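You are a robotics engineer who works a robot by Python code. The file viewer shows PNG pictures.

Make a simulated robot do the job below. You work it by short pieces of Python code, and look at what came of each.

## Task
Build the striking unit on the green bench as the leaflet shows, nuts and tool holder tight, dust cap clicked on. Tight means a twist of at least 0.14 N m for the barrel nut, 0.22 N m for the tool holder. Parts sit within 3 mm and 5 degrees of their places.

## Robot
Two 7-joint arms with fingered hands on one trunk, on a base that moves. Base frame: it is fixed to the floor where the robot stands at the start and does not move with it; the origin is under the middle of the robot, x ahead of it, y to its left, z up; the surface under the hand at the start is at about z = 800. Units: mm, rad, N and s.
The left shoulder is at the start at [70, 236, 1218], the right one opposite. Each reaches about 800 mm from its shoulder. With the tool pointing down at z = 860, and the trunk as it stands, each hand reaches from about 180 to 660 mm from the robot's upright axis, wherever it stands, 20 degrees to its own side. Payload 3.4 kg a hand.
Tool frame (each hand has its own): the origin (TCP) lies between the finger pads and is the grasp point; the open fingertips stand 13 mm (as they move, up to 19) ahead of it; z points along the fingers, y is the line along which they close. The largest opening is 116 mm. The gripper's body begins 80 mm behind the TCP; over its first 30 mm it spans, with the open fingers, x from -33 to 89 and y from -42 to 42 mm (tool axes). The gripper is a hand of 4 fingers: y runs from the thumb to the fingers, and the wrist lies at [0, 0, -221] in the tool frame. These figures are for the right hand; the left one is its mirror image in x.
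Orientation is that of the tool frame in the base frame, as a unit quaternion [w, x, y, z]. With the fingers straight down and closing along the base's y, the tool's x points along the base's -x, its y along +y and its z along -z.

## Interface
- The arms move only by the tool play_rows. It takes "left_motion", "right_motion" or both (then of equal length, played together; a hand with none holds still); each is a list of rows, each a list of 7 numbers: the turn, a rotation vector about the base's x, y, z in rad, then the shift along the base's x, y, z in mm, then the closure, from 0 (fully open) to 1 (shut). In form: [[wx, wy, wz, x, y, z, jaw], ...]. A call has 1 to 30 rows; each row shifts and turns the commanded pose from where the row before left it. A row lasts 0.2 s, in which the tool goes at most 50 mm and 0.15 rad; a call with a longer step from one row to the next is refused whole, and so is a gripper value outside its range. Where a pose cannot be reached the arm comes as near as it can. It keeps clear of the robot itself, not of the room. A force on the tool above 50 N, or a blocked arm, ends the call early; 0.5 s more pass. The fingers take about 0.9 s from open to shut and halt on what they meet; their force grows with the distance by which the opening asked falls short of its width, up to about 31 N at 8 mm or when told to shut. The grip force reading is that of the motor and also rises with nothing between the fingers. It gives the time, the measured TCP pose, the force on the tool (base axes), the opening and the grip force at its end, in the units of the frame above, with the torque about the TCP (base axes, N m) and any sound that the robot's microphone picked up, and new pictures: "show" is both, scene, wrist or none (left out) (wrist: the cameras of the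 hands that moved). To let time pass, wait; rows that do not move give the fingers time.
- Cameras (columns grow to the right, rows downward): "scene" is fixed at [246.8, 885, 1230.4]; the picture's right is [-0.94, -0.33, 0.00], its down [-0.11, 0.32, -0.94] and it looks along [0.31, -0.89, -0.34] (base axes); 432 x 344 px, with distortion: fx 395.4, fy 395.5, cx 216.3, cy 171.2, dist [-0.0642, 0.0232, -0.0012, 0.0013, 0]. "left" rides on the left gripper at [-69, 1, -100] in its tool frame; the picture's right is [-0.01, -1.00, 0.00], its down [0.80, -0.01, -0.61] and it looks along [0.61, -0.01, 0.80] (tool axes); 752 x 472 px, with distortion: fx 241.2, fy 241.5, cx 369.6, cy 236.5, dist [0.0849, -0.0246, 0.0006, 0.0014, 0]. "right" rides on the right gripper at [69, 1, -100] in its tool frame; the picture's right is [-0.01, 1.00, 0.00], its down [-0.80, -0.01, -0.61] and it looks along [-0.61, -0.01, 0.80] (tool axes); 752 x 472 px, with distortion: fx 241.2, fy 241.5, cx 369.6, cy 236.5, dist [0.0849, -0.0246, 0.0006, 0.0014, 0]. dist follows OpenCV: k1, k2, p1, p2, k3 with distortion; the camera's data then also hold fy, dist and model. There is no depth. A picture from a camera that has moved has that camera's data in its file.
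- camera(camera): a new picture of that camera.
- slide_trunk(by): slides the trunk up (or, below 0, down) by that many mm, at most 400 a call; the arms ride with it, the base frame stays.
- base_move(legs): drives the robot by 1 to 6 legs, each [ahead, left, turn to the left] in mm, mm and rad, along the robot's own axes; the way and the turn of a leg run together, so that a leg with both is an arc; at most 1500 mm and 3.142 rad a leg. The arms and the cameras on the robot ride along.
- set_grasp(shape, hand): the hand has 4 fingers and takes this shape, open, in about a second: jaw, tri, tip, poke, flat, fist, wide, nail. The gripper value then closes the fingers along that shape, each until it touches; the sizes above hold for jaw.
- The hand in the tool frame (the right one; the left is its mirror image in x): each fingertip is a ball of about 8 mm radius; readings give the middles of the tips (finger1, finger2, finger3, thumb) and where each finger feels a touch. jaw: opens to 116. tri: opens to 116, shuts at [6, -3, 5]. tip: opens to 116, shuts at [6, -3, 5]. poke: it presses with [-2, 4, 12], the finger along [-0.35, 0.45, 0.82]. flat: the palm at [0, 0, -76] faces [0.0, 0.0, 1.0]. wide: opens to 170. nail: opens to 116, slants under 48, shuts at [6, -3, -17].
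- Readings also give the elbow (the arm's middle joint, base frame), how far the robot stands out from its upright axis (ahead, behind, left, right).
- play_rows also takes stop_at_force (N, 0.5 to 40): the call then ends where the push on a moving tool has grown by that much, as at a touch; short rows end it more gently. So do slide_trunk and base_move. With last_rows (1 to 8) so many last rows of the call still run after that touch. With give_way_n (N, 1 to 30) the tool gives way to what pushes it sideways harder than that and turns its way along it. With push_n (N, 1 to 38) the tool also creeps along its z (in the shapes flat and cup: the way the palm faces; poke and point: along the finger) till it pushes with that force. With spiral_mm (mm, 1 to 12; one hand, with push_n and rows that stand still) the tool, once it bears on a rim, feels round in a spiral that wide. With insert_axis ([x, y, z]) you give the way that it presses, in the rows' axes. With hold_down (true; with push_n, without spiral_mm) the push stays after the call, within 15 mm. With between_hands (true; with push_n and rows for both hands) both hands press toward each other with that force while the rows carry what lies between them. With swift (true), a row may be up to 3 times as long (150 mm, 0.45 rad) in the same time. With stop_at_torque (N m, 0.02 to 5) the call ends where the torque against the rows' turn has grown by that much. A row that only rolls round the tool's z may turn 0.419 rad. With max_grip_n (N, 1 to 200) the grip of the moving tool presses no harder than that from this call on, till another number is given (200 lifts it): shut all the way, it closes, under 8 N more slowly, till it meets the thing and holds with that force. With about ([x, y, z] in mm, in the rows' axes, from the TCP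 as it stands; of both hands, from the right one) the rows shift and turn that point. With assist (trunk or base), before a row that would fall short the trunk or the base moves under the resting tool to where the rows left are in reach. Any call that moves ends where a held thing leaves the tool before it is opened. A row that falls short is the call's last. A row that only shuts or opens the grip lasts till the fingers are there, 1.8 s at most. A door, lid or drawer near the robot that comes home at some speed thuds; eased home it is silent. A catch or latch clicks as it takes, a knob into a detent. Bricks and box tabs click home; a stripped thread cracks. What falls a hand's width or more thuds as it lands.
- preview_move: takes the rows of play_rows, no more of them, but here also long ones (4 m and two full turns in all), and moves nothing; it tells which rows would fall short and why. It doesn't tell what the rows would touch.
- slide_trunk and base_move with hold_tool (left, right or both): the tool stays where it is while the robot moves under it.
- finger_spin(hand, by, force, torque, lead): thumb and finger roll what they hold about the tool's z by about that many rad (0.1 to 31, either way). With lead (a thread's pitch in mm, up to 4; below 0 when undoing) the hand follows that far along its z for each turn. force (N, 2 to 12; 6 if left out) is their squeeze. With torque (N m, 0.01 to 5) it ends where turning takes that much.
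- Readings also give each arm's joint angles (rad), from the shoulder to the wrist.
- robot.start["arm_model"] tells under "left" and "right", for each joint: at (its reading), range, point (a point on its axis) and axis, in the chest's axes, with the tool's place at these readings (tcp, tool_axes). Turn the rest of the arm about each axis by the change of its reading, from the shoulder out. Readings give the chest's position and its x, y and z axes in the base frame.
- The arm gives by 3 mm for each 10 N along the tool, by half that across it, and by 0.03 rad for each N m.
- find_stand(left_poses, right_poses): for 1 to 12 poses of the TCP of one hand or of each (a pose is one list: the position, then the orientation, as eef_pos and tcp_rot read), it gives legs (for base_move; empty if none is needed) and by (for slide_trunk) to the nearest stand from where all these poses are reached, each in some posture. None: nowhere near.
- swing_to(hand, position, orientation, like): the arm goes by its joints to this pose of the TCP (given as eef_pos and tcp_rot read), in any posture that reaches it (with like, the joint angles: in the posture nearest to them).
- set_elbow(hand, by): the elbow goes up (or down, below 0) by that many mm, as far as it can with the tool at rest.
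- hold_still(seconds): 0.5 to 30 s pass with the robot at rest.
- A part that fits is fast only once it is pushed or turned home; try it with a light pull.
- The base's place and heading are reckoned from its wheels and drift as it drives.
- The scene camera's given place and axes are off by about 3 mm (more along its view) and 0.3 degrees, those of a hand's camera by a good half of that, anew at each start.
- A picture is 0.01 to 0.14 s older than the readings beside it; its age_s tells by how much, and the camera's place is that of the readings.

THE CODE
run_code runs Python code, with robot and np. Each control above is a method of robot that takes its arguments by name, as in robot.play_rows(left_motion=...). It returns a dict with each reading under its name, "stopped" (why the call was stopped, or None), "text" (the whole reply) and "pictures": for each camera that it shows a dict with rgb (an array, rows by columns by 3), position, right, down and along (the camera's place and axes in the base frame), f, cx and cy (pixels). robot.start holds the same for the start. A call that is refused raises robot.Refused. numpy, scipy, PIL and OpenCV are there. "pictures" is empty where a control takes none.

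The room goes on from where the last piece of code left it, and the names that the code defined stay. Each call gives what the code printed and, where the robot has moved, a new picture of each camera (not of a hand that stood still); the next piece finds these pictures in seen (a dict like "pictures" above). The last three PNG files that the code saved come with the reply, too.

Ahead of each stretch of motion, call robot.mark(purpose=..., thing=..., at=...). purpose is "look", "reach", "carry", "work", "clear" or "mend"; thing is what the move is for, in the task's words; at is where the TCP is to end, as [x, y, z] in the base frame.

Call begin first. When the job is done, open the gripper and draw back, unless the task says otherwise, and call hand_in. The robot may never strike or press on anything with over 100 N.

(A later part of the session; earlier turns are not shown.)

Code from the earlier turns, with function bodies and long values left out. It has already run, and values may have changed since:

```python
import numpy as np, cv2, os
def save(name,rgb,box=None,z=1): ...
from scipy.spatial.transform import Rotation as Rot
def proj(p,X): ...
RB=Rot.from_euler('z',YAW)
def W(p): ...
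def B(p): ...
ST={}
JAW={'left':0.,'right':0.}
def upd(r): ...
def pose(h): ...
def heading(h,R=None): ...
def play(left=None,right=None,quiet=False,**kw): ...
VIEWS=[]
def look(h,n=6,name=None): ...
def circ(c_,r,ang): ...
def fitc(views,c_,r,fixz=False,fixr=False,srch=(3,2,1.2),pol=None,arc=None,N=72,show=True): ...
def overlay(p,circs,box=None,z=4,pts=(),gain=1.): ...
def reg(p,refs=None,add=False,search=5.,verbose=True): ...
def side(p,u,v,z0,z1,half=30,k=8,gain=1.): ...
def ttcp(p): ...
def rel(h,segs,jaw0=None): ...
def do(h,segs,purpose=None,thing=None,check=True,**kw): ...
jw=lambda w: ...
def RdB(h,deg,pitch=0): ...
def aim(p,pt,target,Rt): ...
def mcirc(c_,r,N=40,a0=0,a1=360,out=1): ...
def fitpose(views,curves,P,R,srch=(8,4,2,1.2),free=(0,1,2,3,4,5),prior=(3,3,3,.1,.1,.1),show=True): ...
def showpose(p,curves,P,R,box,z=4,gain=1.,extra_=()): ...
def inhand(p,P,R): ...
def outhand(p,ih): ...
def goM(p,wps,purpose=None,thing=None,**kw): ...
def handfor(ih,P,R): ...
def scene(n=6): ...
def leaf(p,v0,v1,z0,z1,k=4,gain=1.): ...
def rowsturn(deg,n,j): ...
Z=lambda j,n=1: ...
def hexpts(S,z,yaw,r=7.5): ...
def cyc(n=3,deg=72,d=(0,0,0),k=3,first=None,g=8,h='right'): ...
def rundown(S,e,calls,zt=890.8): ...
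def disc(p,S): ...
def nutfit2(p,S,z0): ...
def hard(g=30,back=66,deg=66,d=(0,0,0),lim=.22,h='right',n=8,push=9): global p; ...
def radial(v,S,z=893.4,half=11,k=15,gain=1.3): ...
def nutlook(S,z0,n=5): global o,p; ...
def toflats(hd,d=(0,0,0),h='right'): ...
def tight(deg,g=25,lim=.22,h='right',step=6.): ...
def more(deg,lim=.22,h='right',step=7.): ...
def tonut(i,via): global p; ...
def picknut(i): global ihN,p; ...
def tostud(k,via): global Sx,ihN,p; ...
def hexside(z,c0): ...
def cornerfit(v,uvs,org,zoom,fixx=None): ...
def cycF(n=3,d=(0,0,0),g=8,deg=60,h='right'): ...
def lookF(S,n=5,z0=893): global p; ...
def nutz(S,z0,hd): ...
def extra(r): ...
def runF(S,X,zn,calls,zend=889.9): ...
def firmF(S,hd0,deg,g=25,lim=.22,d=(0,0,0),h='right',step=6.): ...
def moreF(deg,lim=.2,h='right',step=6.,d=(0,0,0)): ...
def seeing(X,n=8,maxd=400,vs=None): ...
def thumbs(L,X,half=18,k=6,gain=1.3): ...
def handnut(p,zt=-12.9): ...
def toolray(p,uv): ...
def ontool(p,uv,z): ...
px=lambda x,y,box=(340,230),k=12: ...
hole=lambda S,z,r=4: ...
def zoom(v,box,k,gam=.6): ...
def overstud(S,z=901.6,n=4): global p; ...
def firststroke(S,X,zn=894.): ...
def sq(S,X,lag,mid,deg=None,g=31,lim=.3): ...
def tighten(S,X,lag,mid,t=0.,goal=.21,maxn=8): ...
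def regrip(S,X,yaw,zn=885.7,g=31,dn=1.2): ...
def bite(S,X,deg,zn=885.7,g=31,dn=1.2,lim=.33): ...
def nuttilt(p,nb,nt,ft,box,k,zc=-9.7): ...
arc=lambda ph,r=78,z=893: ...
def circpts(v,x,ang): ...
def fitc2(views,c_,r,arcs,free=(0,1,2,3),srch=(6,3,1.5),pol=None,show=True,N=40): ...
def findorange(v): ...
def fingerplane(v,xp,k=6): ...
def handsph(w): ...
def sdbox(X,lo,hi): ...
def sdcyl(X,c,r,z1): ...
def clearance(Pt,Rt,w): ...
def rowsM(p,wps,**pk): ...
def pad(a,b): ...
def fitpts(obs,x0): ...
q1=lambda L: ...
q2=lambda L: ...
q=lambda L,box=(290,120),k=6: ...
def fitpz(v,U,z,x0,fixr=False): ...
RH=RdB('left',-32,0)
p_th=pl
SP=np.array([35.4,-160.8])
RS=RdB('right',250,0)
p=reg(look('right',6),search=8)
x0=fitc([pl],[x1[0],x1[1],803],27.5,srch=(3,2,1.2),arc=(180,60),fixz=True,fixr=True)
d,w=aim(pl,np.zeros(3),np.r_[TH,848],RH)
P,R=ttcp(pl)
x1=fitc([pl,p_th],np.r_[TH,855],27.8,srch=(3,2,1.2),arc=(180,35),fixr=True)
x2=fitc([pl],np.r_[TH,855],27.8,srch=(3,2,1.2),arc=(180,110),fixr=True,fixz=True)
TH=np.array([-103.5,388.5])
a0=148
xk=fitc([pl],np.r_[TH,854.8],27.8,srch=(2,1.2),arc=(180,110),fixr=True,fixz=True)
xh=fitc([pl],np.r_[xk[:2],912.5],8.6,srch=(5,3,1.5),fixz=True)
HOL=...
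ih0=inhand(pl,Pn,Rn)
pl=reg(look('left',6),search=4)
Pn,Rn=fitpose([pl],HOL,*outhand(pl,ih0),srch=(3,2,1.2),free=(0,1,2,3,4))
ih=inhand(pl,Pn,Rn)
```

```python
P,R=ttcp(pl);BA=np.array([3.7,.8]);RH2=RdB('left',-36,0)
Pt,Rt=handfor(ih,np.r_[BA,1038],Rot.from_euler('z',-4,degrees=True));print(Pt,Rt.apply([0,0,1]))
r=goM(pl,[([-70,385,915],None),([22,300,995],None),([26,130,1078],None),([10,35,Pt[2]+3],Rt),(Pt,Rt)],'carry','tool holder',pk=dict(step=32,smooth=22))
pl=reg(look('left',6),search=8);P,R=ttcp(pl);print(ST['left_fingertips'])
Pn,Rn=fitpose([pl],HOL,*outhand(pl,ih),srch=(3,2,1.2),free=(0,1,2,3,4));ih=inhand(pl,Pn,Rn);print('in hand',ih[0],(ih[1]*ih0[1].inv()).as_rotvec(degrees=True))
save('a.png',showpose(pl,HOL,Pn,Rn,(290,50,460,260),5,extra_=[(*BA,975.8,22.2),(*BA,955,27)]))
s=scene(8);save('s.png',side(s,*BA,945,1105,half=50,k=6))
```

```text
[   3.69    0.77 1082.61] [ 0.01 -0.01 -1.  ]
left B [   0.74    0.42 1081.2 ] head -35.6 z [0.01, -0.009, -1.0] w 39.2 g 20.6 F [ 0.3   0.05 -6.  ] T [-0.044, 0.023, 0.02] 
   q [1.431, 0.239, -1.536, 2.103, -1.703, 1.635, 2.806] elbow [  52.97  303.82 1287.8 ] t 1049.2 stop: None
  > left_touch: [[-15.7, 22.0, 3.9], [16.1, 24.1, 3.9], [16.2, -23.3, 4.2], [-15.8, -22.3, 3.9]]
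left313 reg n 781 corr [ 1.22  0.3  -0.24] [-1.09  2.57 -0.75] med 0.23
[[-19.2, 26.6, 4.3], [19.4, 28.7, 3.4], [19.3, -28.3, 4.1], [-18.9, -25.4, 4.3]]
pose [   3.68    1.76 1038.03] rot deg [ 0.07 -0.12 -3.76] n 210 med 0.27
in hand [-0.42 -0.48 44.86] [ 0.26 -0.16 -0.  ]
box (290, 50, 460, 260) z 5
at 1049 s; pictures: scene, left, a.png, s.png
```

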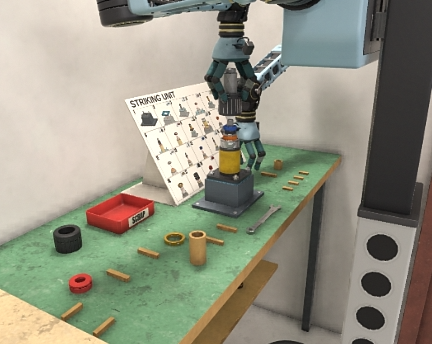

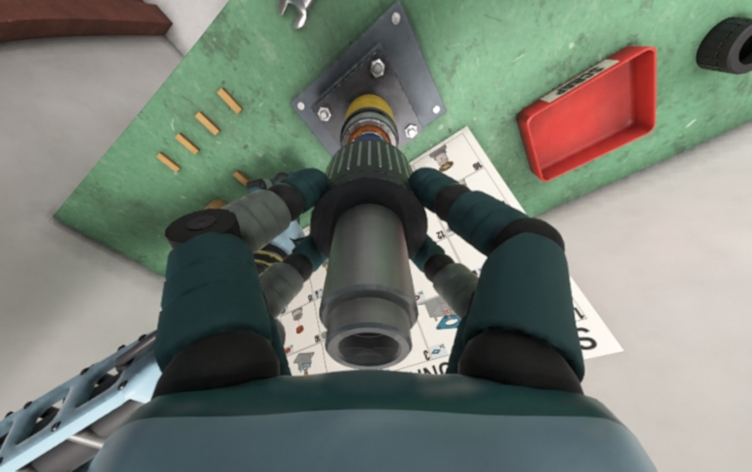

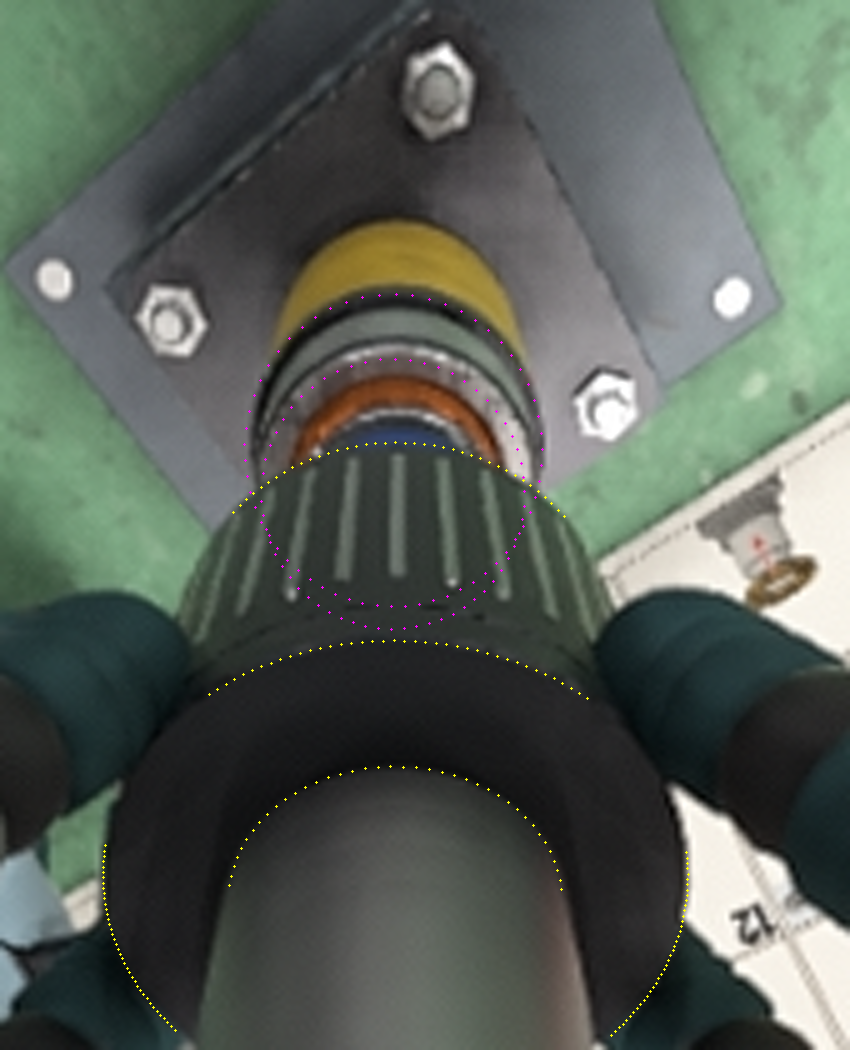

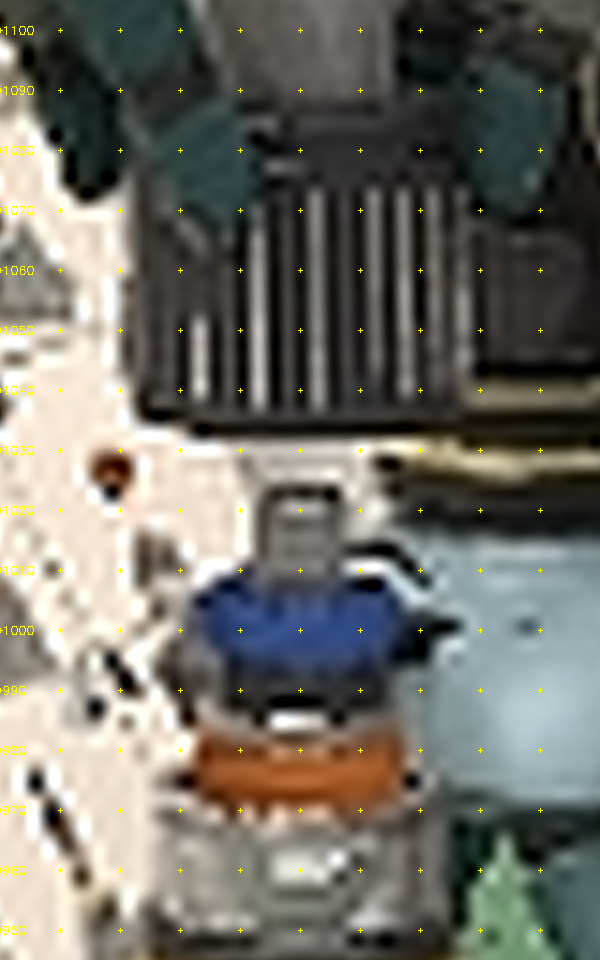

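```python
def hol(save_=True,free=(0,1,2,3,4)):
    global pl,ih,Pn,Rn
    pl=reg(look('left',5),search=5,verbose=False)
    Pn,Rn=fitpose([pl],HOL,*outhand(pl,ih),srch=(3,2,1.2),free=free);ih=inhand(pl,Pn,Rn);print('in hand',ih[0],(ih[1]*ih0[1].inv()).as_rotvec(degrees=True).round(2))
    if save_:
        save('a.png',showpose(pl,HOL,Pn,Rn,(290,80,460,260),5,extra_=[(*BA,955,27),(*BA,949,27)]))
        s=scene(8);save('s.png',side(s,*BA,935,1065,half=50,k=6))
TG=np.array([3.8,1.2])
r=do('left',[((*(TG-Pn[:2]),-14),None,None,2),((0,0,990-Pn[2]+14),None,None,5),((0,0,0),None,None,1)],'carry','tool holder');hol(False)
if ST['left_wrist_force'][2]<-2.5:
    r=do('left',[((*(TG-Pn[:2]),-2),None,None,1),((0,0,979.5-Pn[2]+2),None,None,5),((0,0,0),None,None,2)],'carry','tool holder')
hol()
```

```text
left B [   1.38    2.15 1032.9 ] head -36.1 z [0.01, -0.009, -1.0] w 39.2 g 19.9 F [-0.23  0.17 -5.6 ] T [-0.031, 0.005, -0.01] 
   q [1.36, 0.244, -1.641, 2.077, -1.822, 1.559, 2.78] elbow [  49.18  304.73 1263.2 ] t 1052.5 stop: None
  > left_touch: [[-15.1, 22.6, 4.0], [16.0, 24.2, 4.6], [16.0, -23.9, 4.2], [-16.0, -21.9, 4.2]]
pose [  2.91   2.76 989.67] rot deg [ 0.64  0.63 -4.25] n 215 med 0.26
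in hand [-1.08 -0.49 44.94] [ 0.34 -0.98 -0.  ]
left B [   1.12    0.59 1023.4 ] head -36.1 z [0.01, -0.009, -1.0] w 39.2 g 19.8 F [-0.18 -0.13 -6.8 ] T [-0.023, 0.017, 0.01] 
   q [1.346, 0.241, -1.662, 2.065, -1.847, 1.543, 2.777] elbow [  47.44  301.71 1259.8 ] t 1054.8 stop: None
  > left_touch: [[-16.4, 22.5, 4.0], [16.0, 23.6, 3.7], [16.2, -24.5, 5.1], [-16.7, -21.8, 4.4]]
pose [  3.86   1.44 979.65] rot deg [ 0.29 -0.01 -4.26] n 220 med 0.20
in hand [-0.29 -0.49 44.91] [ 0.38 -0.25 -0.  ]
box (290, 80, 460, 260) z 5
at 1055 s; pictures: scene, left, a.png, s.png
```

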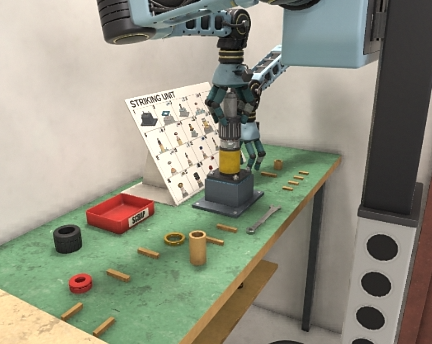

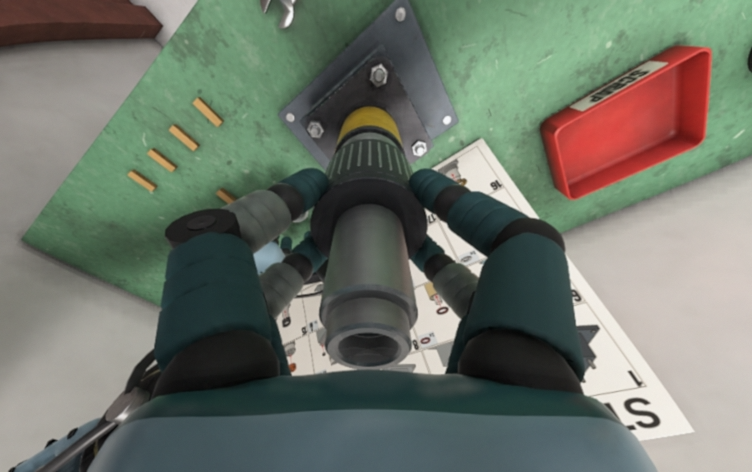

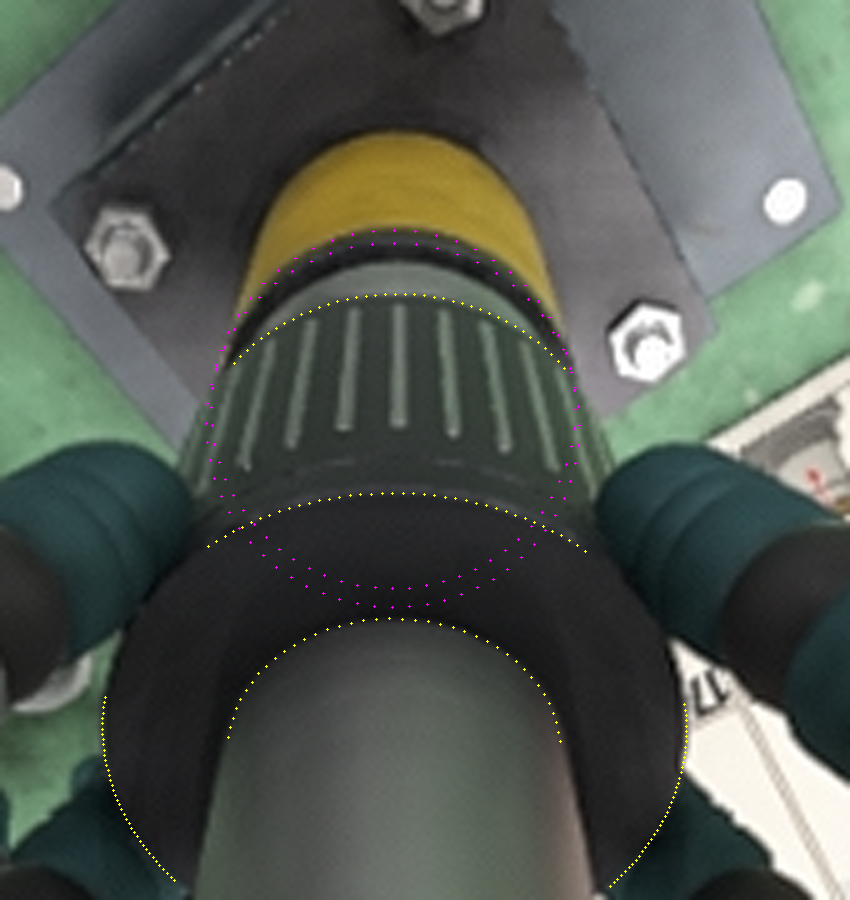

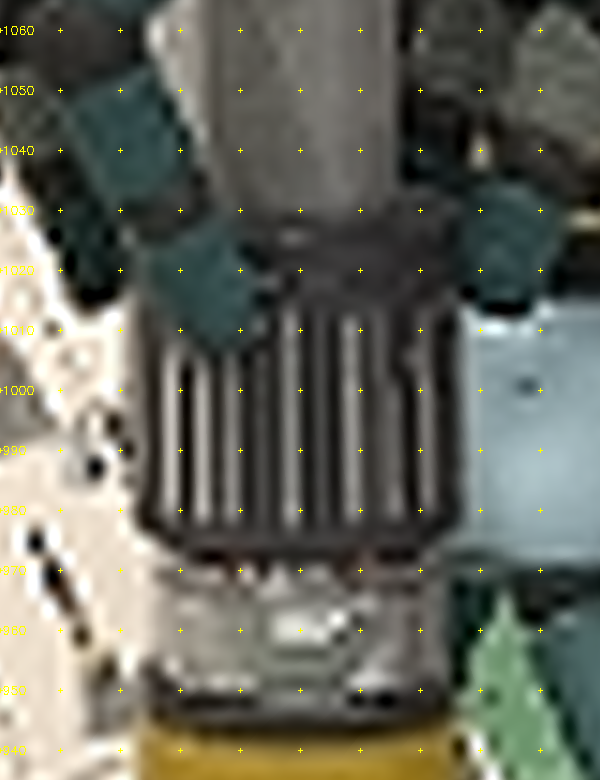

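```python
rows=rel('left',[((0,-.4,-3),None,None,2)])+Z(1.,12)
robot.mark(purpose='carry',thing='tool holder',at=(pose('left')[0]+[0,0,-18]).tolist())
r=play(left=rows,push_n=4,insert_axis=[0,0,-1]);hol()
```

```text
left B [   0.63    0.51 1013.5 ] head -36.1 z [0.008, -0.008, -1.0] w 36.8 g 19.8 F [ 0.76  1.54 -1.  ] T [0.039, 0.006, 0.01] 
   q [1.33, 0.239, -1.681, 2.054, -1.869, 1.529, 2.773] elbow [  46.01  303.   1253.6 ] t 1058.3 stop: None
  > left_touch: [[-17.2, 21.5, 3.5], [16.4, 23.8, 4.1], [16.9, -23.2, 4.5], [-16.8, -22.2, 3.3]]
pose [  3.1    1.78 969.54] rot deg [ 0.11  0.49 -4.24] n 211 med 0.19
in hand [-0.86 -0.29 45.3 ] [-0.04 -0.58 -0.  ]
box (290, 80, 460, 260) z 5
at 1058 s; pictures: scene, left, a.png, s.png
```

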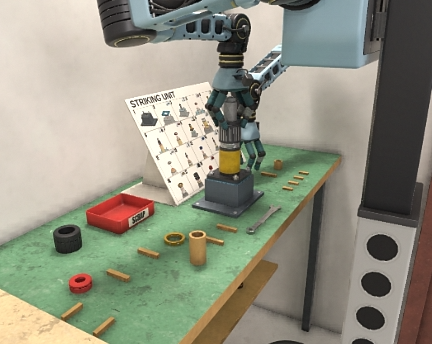

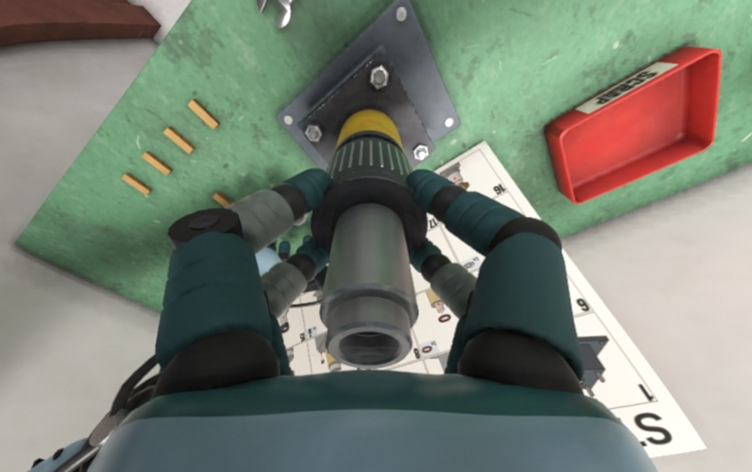

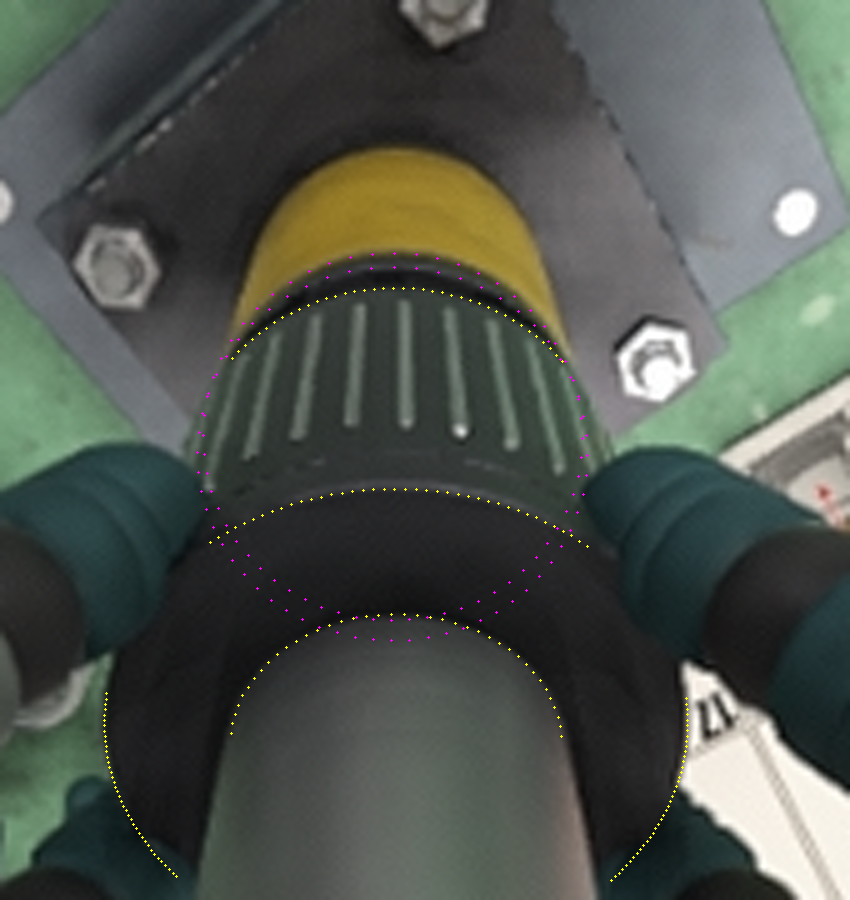

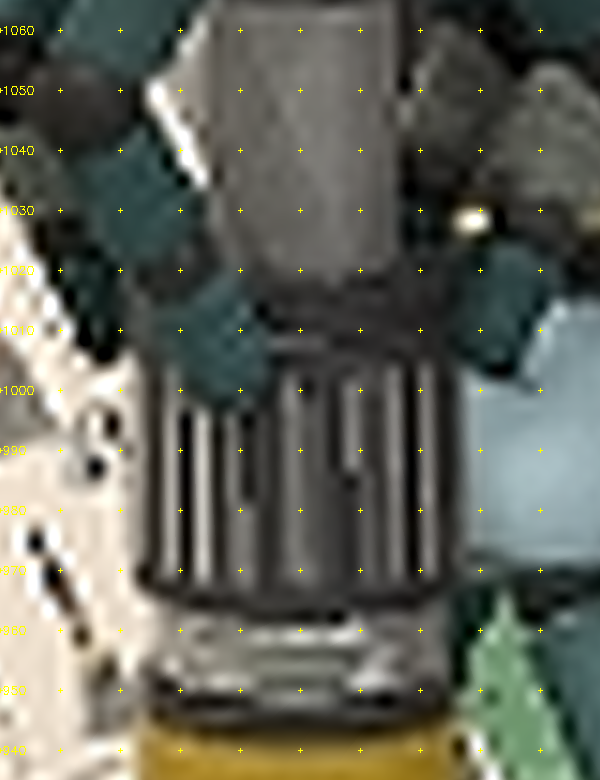

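```python
def screw(deg,push=5,lim=None,g=None,step=8.4):
    h='left';n=int(np.ceil(deg/step));rows=rowsturn(-deg,n,1.)+Z(1.,2);ab=pose(h)[1].apply([ih[0][0]*.6,ih[0][1]*.6,20]).tolist()
    kw=dict(about=ab)
    if push: kw.update(push_n=push,insert_axis=[0,0,-1])
    if lim: kw.update(stop_at_torque=lim)
    if g: kw.update(max_grip_n=g)
    robot.mark(purpose='work',thing='tool holder',at=pose(h)[0].tolist());return play(left=rows,**kw)
r=screw(120,push=6,g=16,lim=.6);print(ST['left_fingertips']);hol()
```

```text
left B [   1.44    1.14 1013.1 ] head -155.8 z [-0.01, -0.003, -1.0] w 36.8 g 16.0 F [5.42 2.19 1.  ] T [-0.005, -0.092, 0.08] 
   q [1.47, 0.216, -1.782, 2.037, -1.759, 1.405, 0.696] elbow [  54.3   299.37 1292.  ] t 1062.4 stop: None
  > left_touch: [[-17.8, 21.5, 3.8], [16.7, 23.5, 4.7], [16.8, -22.6, 3.7], [-16.5, -21.1, 4.4]]
[[-18.6, 25.2, 3.6], [18.6, 24.9, 4.2], [18.8, -26.3, 3.9], [-19.5, -24.7, 4.0]]
pose [  4.49   1.67 969.08] rot deg [   0.23    0.2  -124.01] n 202 med 0.21
in hand [-1.07 -0.48 45.01] [ 0.2  -0.34 -0.  ]
box (290, 80, 460, 260) z 5
at 1062 s; pictures: scene, left, a.png, s.png
```

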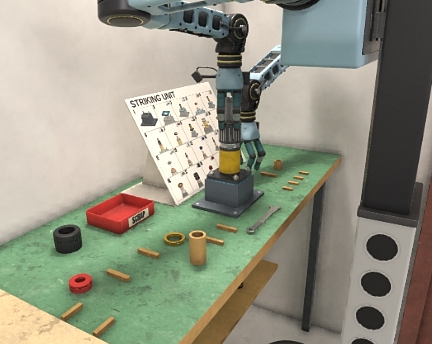

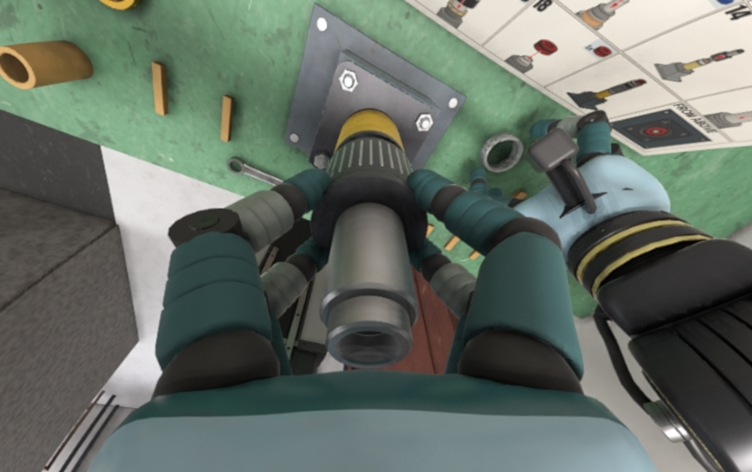

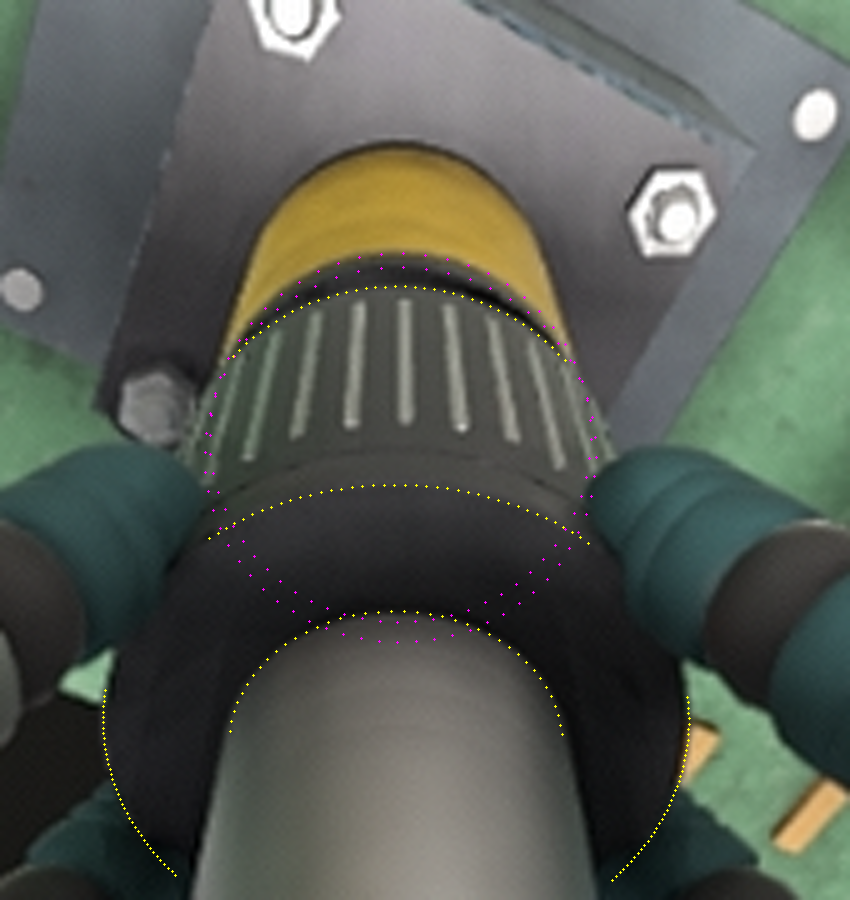

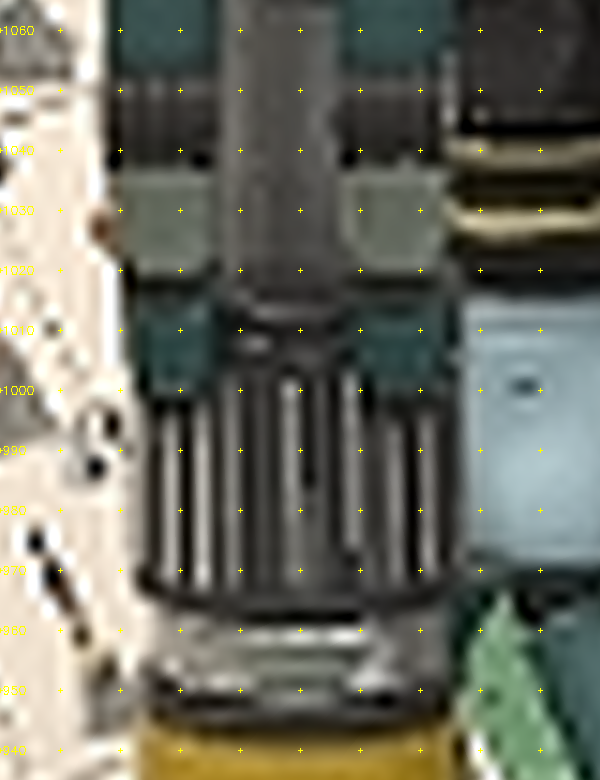

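```python
for deg in (60,100,130,160,195):
    print(deg,robot.preview_move(left_motion=rowsturn(-deg,int(deg/8)+1,1.))['text'][:170].replace('\n',' | '))
print(B(ST['right_eef_pos']))
```

```text
60 every row is in reach | left fingertips at the last pose, as now bent (base frame): [[569.0, -30.0, 1007.0], [542.0, -3.0, 1008.0], [506.0, -39.0, 1007.0], [534.0, -64.0, 1
100 every row is in reach | left fingertips at the last pose, as now bent (base frame): [[564.0, -51.0, 1007.0], [561.0, -13.0, 1008.0], [510.0, -17.0, 1007.0], [515.0, -55.0, 
130 every row is in reach | left fingertips at the last pose, as now bent (base frame): [[552.0, -62.0, 1007.0], [568.0, -27.0, 1008.0], [522.0, -6.0, 1007.0], [508.0, -41.0, 1
160 every row is in reach | left fingertips at the last pose, as now bent (base frame): [[536.0, -65.0, 1007.0], [568.0, -44.0, 1008.0], [538.0, -2.0, 1007.0], [508.0, -25.0, 1
195 every row is in reach | left fingertips at the last pose, as now bent (base frame): [[519.0, -59.0, 1007.0], [557.0, -59.0, 1008.0], [557.0, -8.0, 1007.0], [519.0, -10.0, 1
[  33.61 -162.42  848.6 ]
at 1062 s; pictures: scene
```

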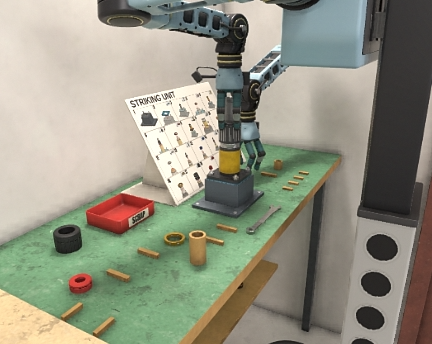

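```python
def unload(k=.15,mx=1.2):
    F=RB.inv().apply(ST['left_wrist_force']);return np.clip(np.r_[F[:2]*k,0],-mx,mx)
def screw(deg,push=6,lim=None,g=None,step=8.4,d=None):
    h='left';n=int(np.ceil(deg/step));rows=rowsturn(-deg,n,1.)+Z(1.,2);ab=pose(h)[1].apply([ih[0][0]*.6,ih[0][1]*.6,20]).tolist()
    if d is not None: rows[0][3:6]=[float(x) for x in RB.apply(d)]
    kw=dict(about=ab)
    if push: kw.update(push_n=push,insert_axis=[0,0,-1])
    if lim: kw.update(stop_at_torque=lim)
    if g: kw.update(max_grip_n=g)
    robot.mark(purpose='work',thing='tool holder',at=pose(h)[0].tolist());return play(left=rows,**kw)
r=screw(195,lim=.6,d=unload());print(ST['left_fingertips']);hol()
```

```text
left B [   0.19   -0.58 1011.4 ] head 9.1 z [0.008, -0.001, -1.0] w 36.4 g 15.8 F [-4.18  0.14  1.2 ] T [0.043, -0.013, 0.08] 
   q [1.618, 0.169, -1.894, 2.042, -1.686, 1.271, -2.674] elbow [  60.16  286.24 1328.2 ] t 1068.3 stop: None
  > left_touch: [[-17.1, 21.8, 4.8], [17.1, 23.2, 4.0], [17.1, -23.0, 3.7], [-17.4, -21.8, 4.6]]
[[-18.6, 25.2, 3.6], [18.6, 26.6, 4.5], [18.8, -26.3, 3.9], [-19.5, -24.7, 4.0]]
pose [  2.96   1.2  967.94] rot deg [ 0.15  0.37 40.75] n 210 med 0.22
in hand [-0.81 -0.34 45.32] [ 0.12 -0.27 -0.  ]
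box (290, 80, 460, 260) z 5
at 1068 s; pictures: scene, left, a.png, s.png
```

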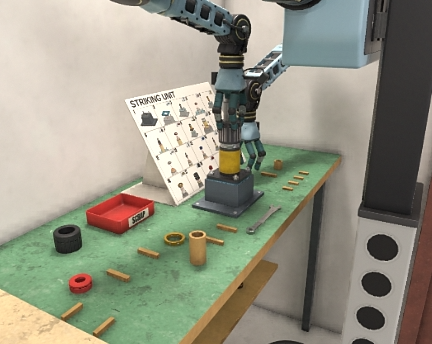

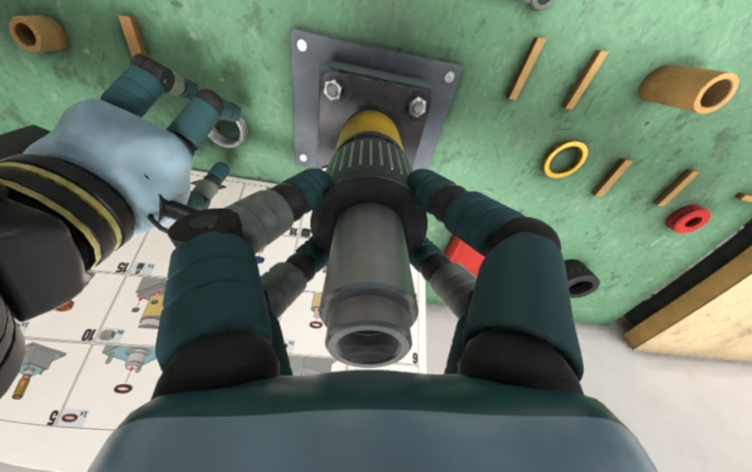

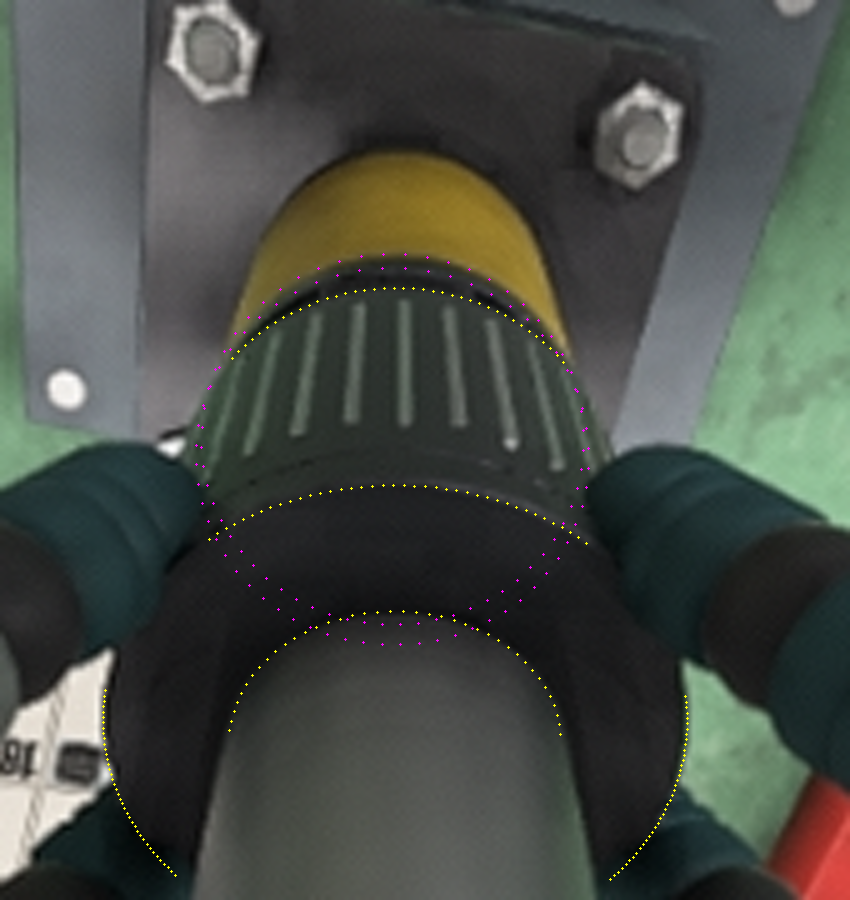

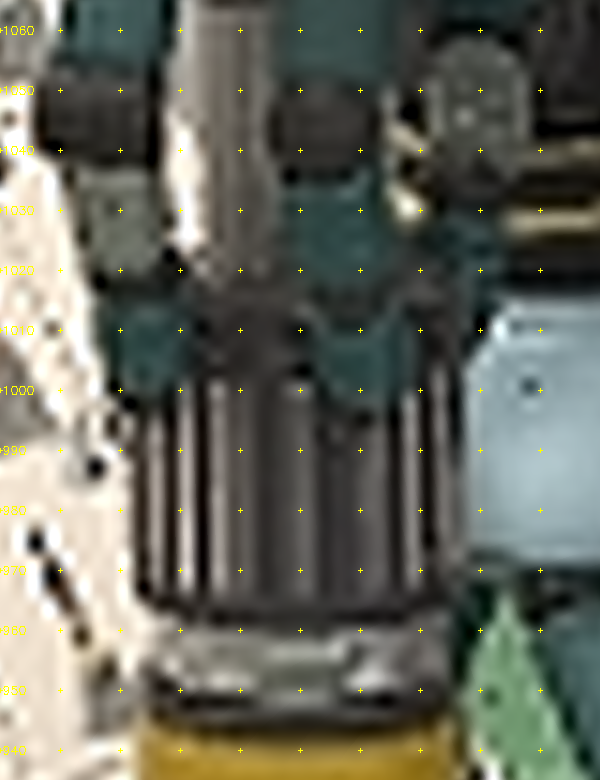

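```python
AX=np.array([3.6,1.2]);jo=jw(53)
def holz():
    """holder's foot height from the picture at the present pose, axis fixed"""
    global pl
    pl=reg(look('left',4),search=5,verbose=False);hd=heading('left')
    P_,R_=fitpose([pl],HOL,np.r_[AX,ZB],Rot.from_euler('z',hd+32,degrees=True),srch=(3,2,1.2),free=(0,1,2),show=False);return P_
def back(hd1=-36):
    h='left';P,R=ttcp(pl);dg=(hd1-heading(h))%360;n=int(np.ceil(np.radians(dg)/.40));z=R.apply([0,0,1]);w=np.cross(z,[0,0,-1.])
    d=np.r_[AX,ZB+45]-P
    rows=Z(jo)+[[*map(float,RB.apply(w)),*map(float,RB.apply(d)),jo]]+rowsturn(dg,n,jo)+Z(jo)
    for k,f_ in((2,.6),(len(rows)-2,.6)): pass
    robot.mark(purpose='work',thing='tool holder',at=(pose(h)[0]+RB.apply(d)).tolist());return play(left=rows,swift=True,quiet=True)
def stroke(deg=312,g=11,lim=.25,rs=.33,pitch=1.9):
    h='left';n=int(np.ceil(np.radians(deg)/rs));wt=np.r_[.5,np.ones(n-1),.5];wt/=wt.sum()
    rows=Z(1.,2)+[[0,0,float(-np.radians(deg)*k),0,0,float(-pitch*deg/360*k),1.] for k in wt]+Z(1.,2)
    return play(left=rows,swift=True,max_grip_n=g,stop_at_torque=lim)
ZB=Pn[2]
r=back();Q=holz();P,R=ttcp(pl);print('holder',Q,'hand',P,R.apply([0,0,1]).round(3),heading('left'),ST['left_joint angles'][6],ST['left_wrist_force'])
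if np.abs(Q[:2]-P[:2]).max()<1.8:
    r=stroke();ZB-=1.6;Q=holz();P,R=ttcp(pl);print('holder',Q,'hand',P);ZB=Q[2]
s=scene(8);save('s.png',side(s,*BA,935,1065,half=50,k=6))
```

```text
holder [  3.46   1.64 967.96] hand [   4.83    0.99 1011.  ] [ 0. -0. -1.] -35.754985775775346 2.747 [-0.3, 0.1, -0.5]
left B [   2.62    0.73 1007.6 ] head 12.4 z [0.006, 0.003, -1.0] w 40.8 g 11.7 F [-2.86  0.15  0.7 ] T [-0.013, 0.018, 0.07] 
   q [1.599, 0.169, -1.897, 2.03, -1.698, 1.276, -2.621] elbow [  56.84  281.75 1320.5 ] t 1079.2 stop: None
  > left_touch: [[-15.2, 22.5, 4.1], [15.2, 22.8, 3.6], [15.9, -23.4, 3.9], [-14.8, -23.0, 3.7]]
holder [  3.24   1.21 966.35] hand [   4.72    1.54 1009.08]
at 1079 s; pictures: scene, left, s.png
```

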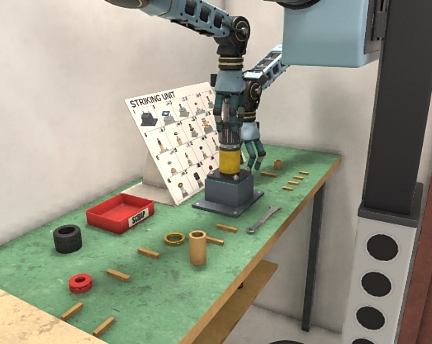

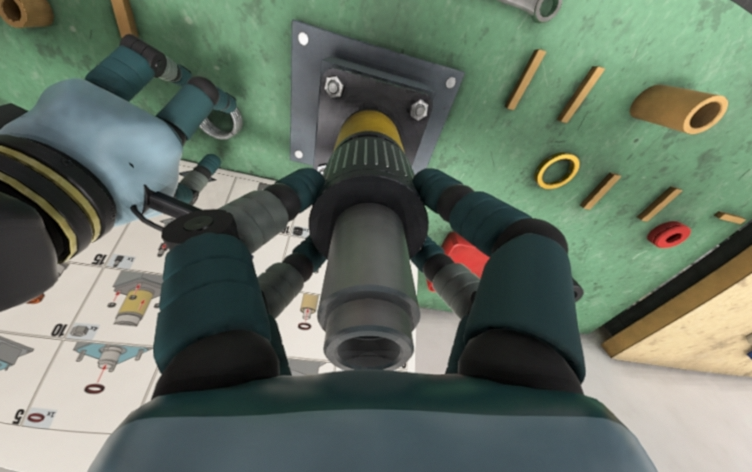

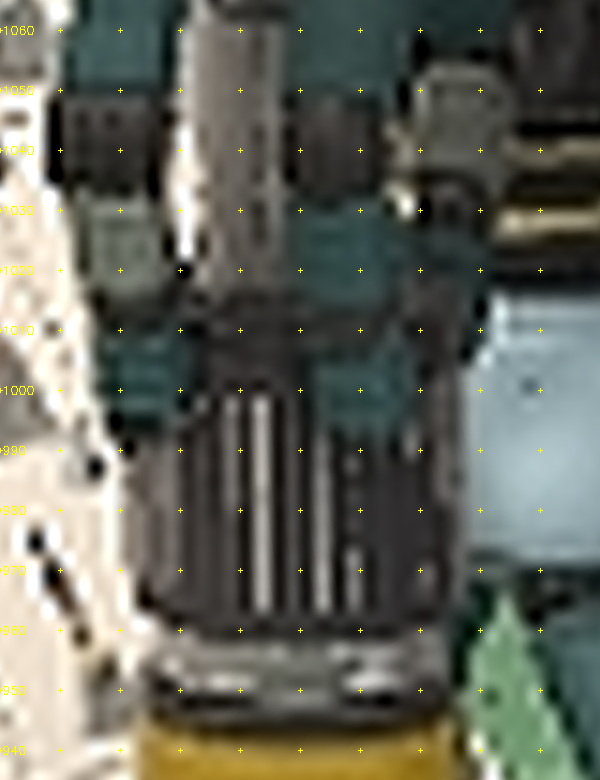

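```python
def cycle():
    global ZB
    r=back();Q=holz();P,R=ttcp(pl)
    if np.abs(Q[:2]-P[:2]).max()>2.2 or np.abs(ST['left_wrist_force']).max()>3: print('check',Q,P,ST['left_wrist_force']);return False
    z0=Q[2];r=stroke();ZB=z0-(1.6 if not r['stopped'] else .8);Q=holz();print('foot %.2f -> %.2f'%(z0,Q[2]),'hand',ttcp(pl)[0]);ZB=Q[2]
    return not r['stopped'] and z0-Q[2]>.6
for i in range(4):
    if not cycle(): break
s=scene(8);save('s.png',side(s,*BA,935,1065,half=50,k=6))
```

```text
left B [   1.75    0.48 1008.7 ] head 12.1 z [0.0, -0.002, -1.0] w 41.2 g 11.0 F [0.8  1.34 1.2 ] T [-0.007, -0.021, 0.04] 
   q [1.604, 0.169, -1.897, 2.032, -1.689, 1.267, -2.627] elbow [  55.82  284.93 1322.  ] t 1089.1 stop: None
  > left_touch: [[-16.0, 23.0, 4.6], [15.2, 23.6, 3.1], [16.3, -24.6, 4.6], [-14.8, -23.8, 4.2]]
foot 966.42 -> 964.68 hand [   4.44    0.99 1009.74]
left B [   1.48   -0.37 1007.2 ] head 174.3 z [-0.006, 0.002, -1.0] w 40.7 g 11.3 F [-2.77  0.87  0.  ] T [-0.021, 0.007, -0.33] 
   q [1.468, 0.206, -1.803, 2.028, -1.773, 1.391, 0.182] elbow [  56.55  296.7  1288.6 ] t 1096.8 stop: stopped in row 13 (left hand): the torque grew by the amount asked; the commanded pose is now the measured one
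  > left_touch: [[-15.9, 23.7, 4.7], [14.5, 23.2, 3.8], [16.3, -21.7, 4.0], [-16.7, -24.7, 4.7]]
  > stopped in row 13 (left hand): the torque grew by the amount asked; the commanded pose is now the measured one
foot 964.57 -> 963.94 hand [   1.61    1.25 1008.72]
at 1097 s; pictures: scene, left, s.png
```

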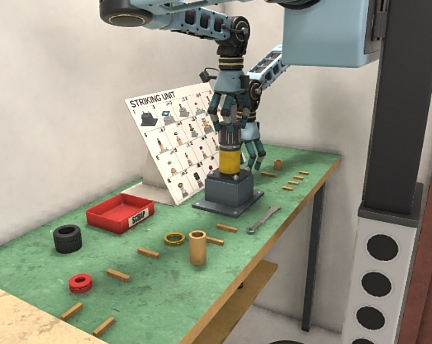

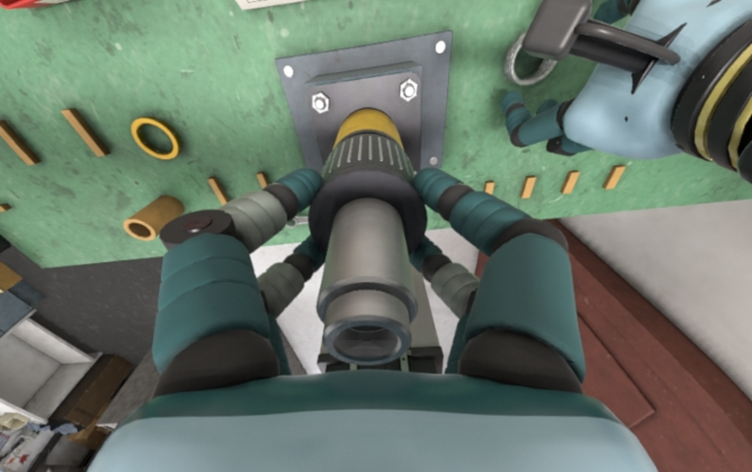

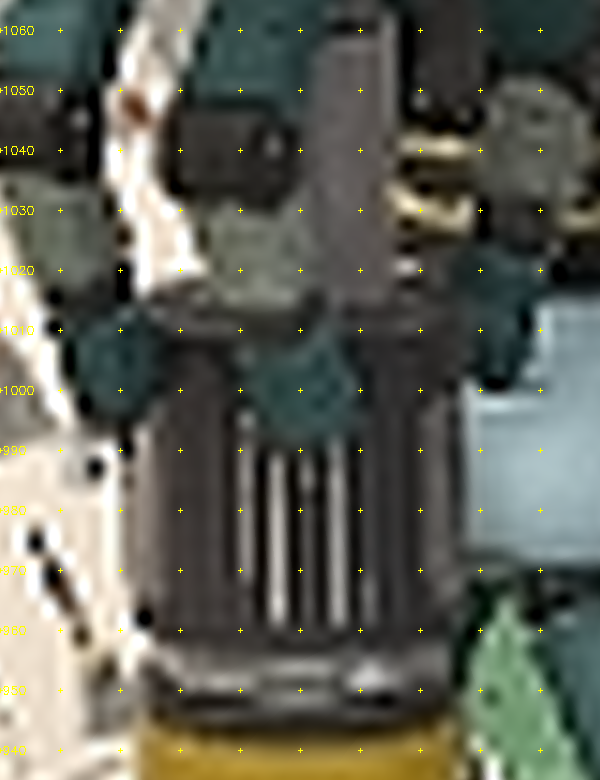

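```python
def ribs():
    """phase of the knurl's ribs in the bench frame, degrees"""
    v=reg(look('left',5),search=4,verbose=False);g=cv2.GaussianBlur(v['rgb'].astype(np.float32).mean(2),(0,0),.5)
    c=np.degrees(np.arctan2(*(B(v['position'])[:2]-AX)[::-1]));an=c+np.arange(-36,36,.25);prof=0
    for z in np.arange(ZB+12,ZB+34,2.):
        uv=proj(v,W(circ(np.r_[AX,z],28.2,np.radians(an)))).astype(np.float32);prof=prof+cv2.remap(g,uv[None,:,0],uv[None,:,1],cv2.INTER_LINEAR)[0]
    prof=prof-prof.mean();return [round(float(np.degrees(np.angle((prof*np.exp(1j*np.radians(an)*N)).sum()))/N),1) for N in (28,30)],[round(float(abs((prof*np.exp(1j*np.radians(an)*N)).sum()))) for N in (24,28,30,32,36)]
print(ribs())
def snug(deg,g=16,lim=1.0):
    robot.mark(purpose='work',thing='tool holder',at=pose('left')[0].tolist())
    r=play(left=rowsturn(-deg,int(np.ceil(deg/4)),1.)+Z(1.,3),max_grip_n=g,stop_at_torque=lim);return ST['left_wrist_torque'][2]
t=snug(6);print(t,ribs())
for i in range(4):
    if t>=.38 or ST['stopped']: break
    t=snug(4 if t>.15 else 8);print(t,ribs())
```

```text
([-3.0, 1.7], [1195, 4624, 6891, 23172, 31468])
left B [   1.33   -0.09 1007.  ] head 170.6 z [-0.004, 0.0, -1.0] w 40.5 g 15.6 F [-5.73  1.61  0.1 ] T [0.003, 0.041, 0.36] 
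   q [1.471, 0.204, -1.805, 2.026, -1.77, 1.388, 0.113] elbow [  56.55  296.7  1288.6 ] t 1097.9 stop: None
  > left_touch: [[-15.9, 24.5, 3.7], [15.0, 23.2, 3.9], [15.0, -22.9, 4.3], [-17.2, -23.9, 4.2]]
0.36 ([0.1, 3.6], [697, 6368, 6417, 23428, 32099])
left B [   1.32    0.01 1006.9 ] head 167.0 z [-0.002, 0.0, -1.0] w 40.3 g 15.5 F [-5.18  0.68  1.6 ] T [-0.01, 0.059, 0.41] 
   q [1.475, 0.204, -1.81, 2.028, -1.772, 1.382, 0.056] elbow [  55.58  292.69 1293.2 ] t 1099.4 stop: None
  > left_touch: [[-15.4, 24.5, 3.6], [14.9, 23.2, 3.9], [14.9, -22.5, 4.7], [-17.0, -24.3, 4.5]]
0.41 ([-3.4, -0.2], [1323, 6848, 6384, 23861, 33472])
at 1099 s; pictures: scene, left
```

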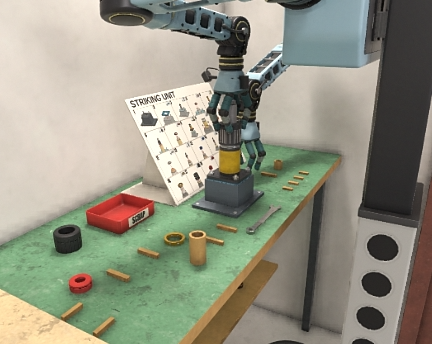

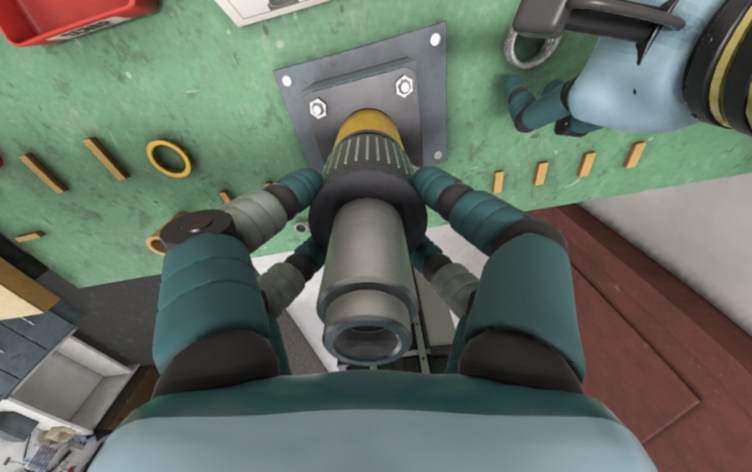

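```python
VD={v['name']:v for v in VIEWS if 'name' in v}
a=leaf(VD['right308'],-245,-150,804,885,k=9,gain=1.2);b=leaf(VD['right302'],-330,-230,870,960,k=8,gain=1.1)
L=seeing(np.r_[101+.56*110,-280,914],6,maxd=330);print([l[:3] for l in L])
save('a.png',a)
save('b.png',np.hstack([leaf(l[3],-320,-235,870,960,k=4,gain=1.2) for l in L[:3]]))
s=scene(10);save('s.png',side(s,*BA,865,1095,half=60,k=4.5))
```

```text
[(230, 'R10', [627, 221]), (236, 'right289', [160, 355]), (262, 'R4', [425, 278]), (262, 'R9', [425, 277]), (289, 'right92', [257, 360]), (313, 'right95', [274, 315])]
at 1099 s; pictures: a.png, b.png, s.png
```

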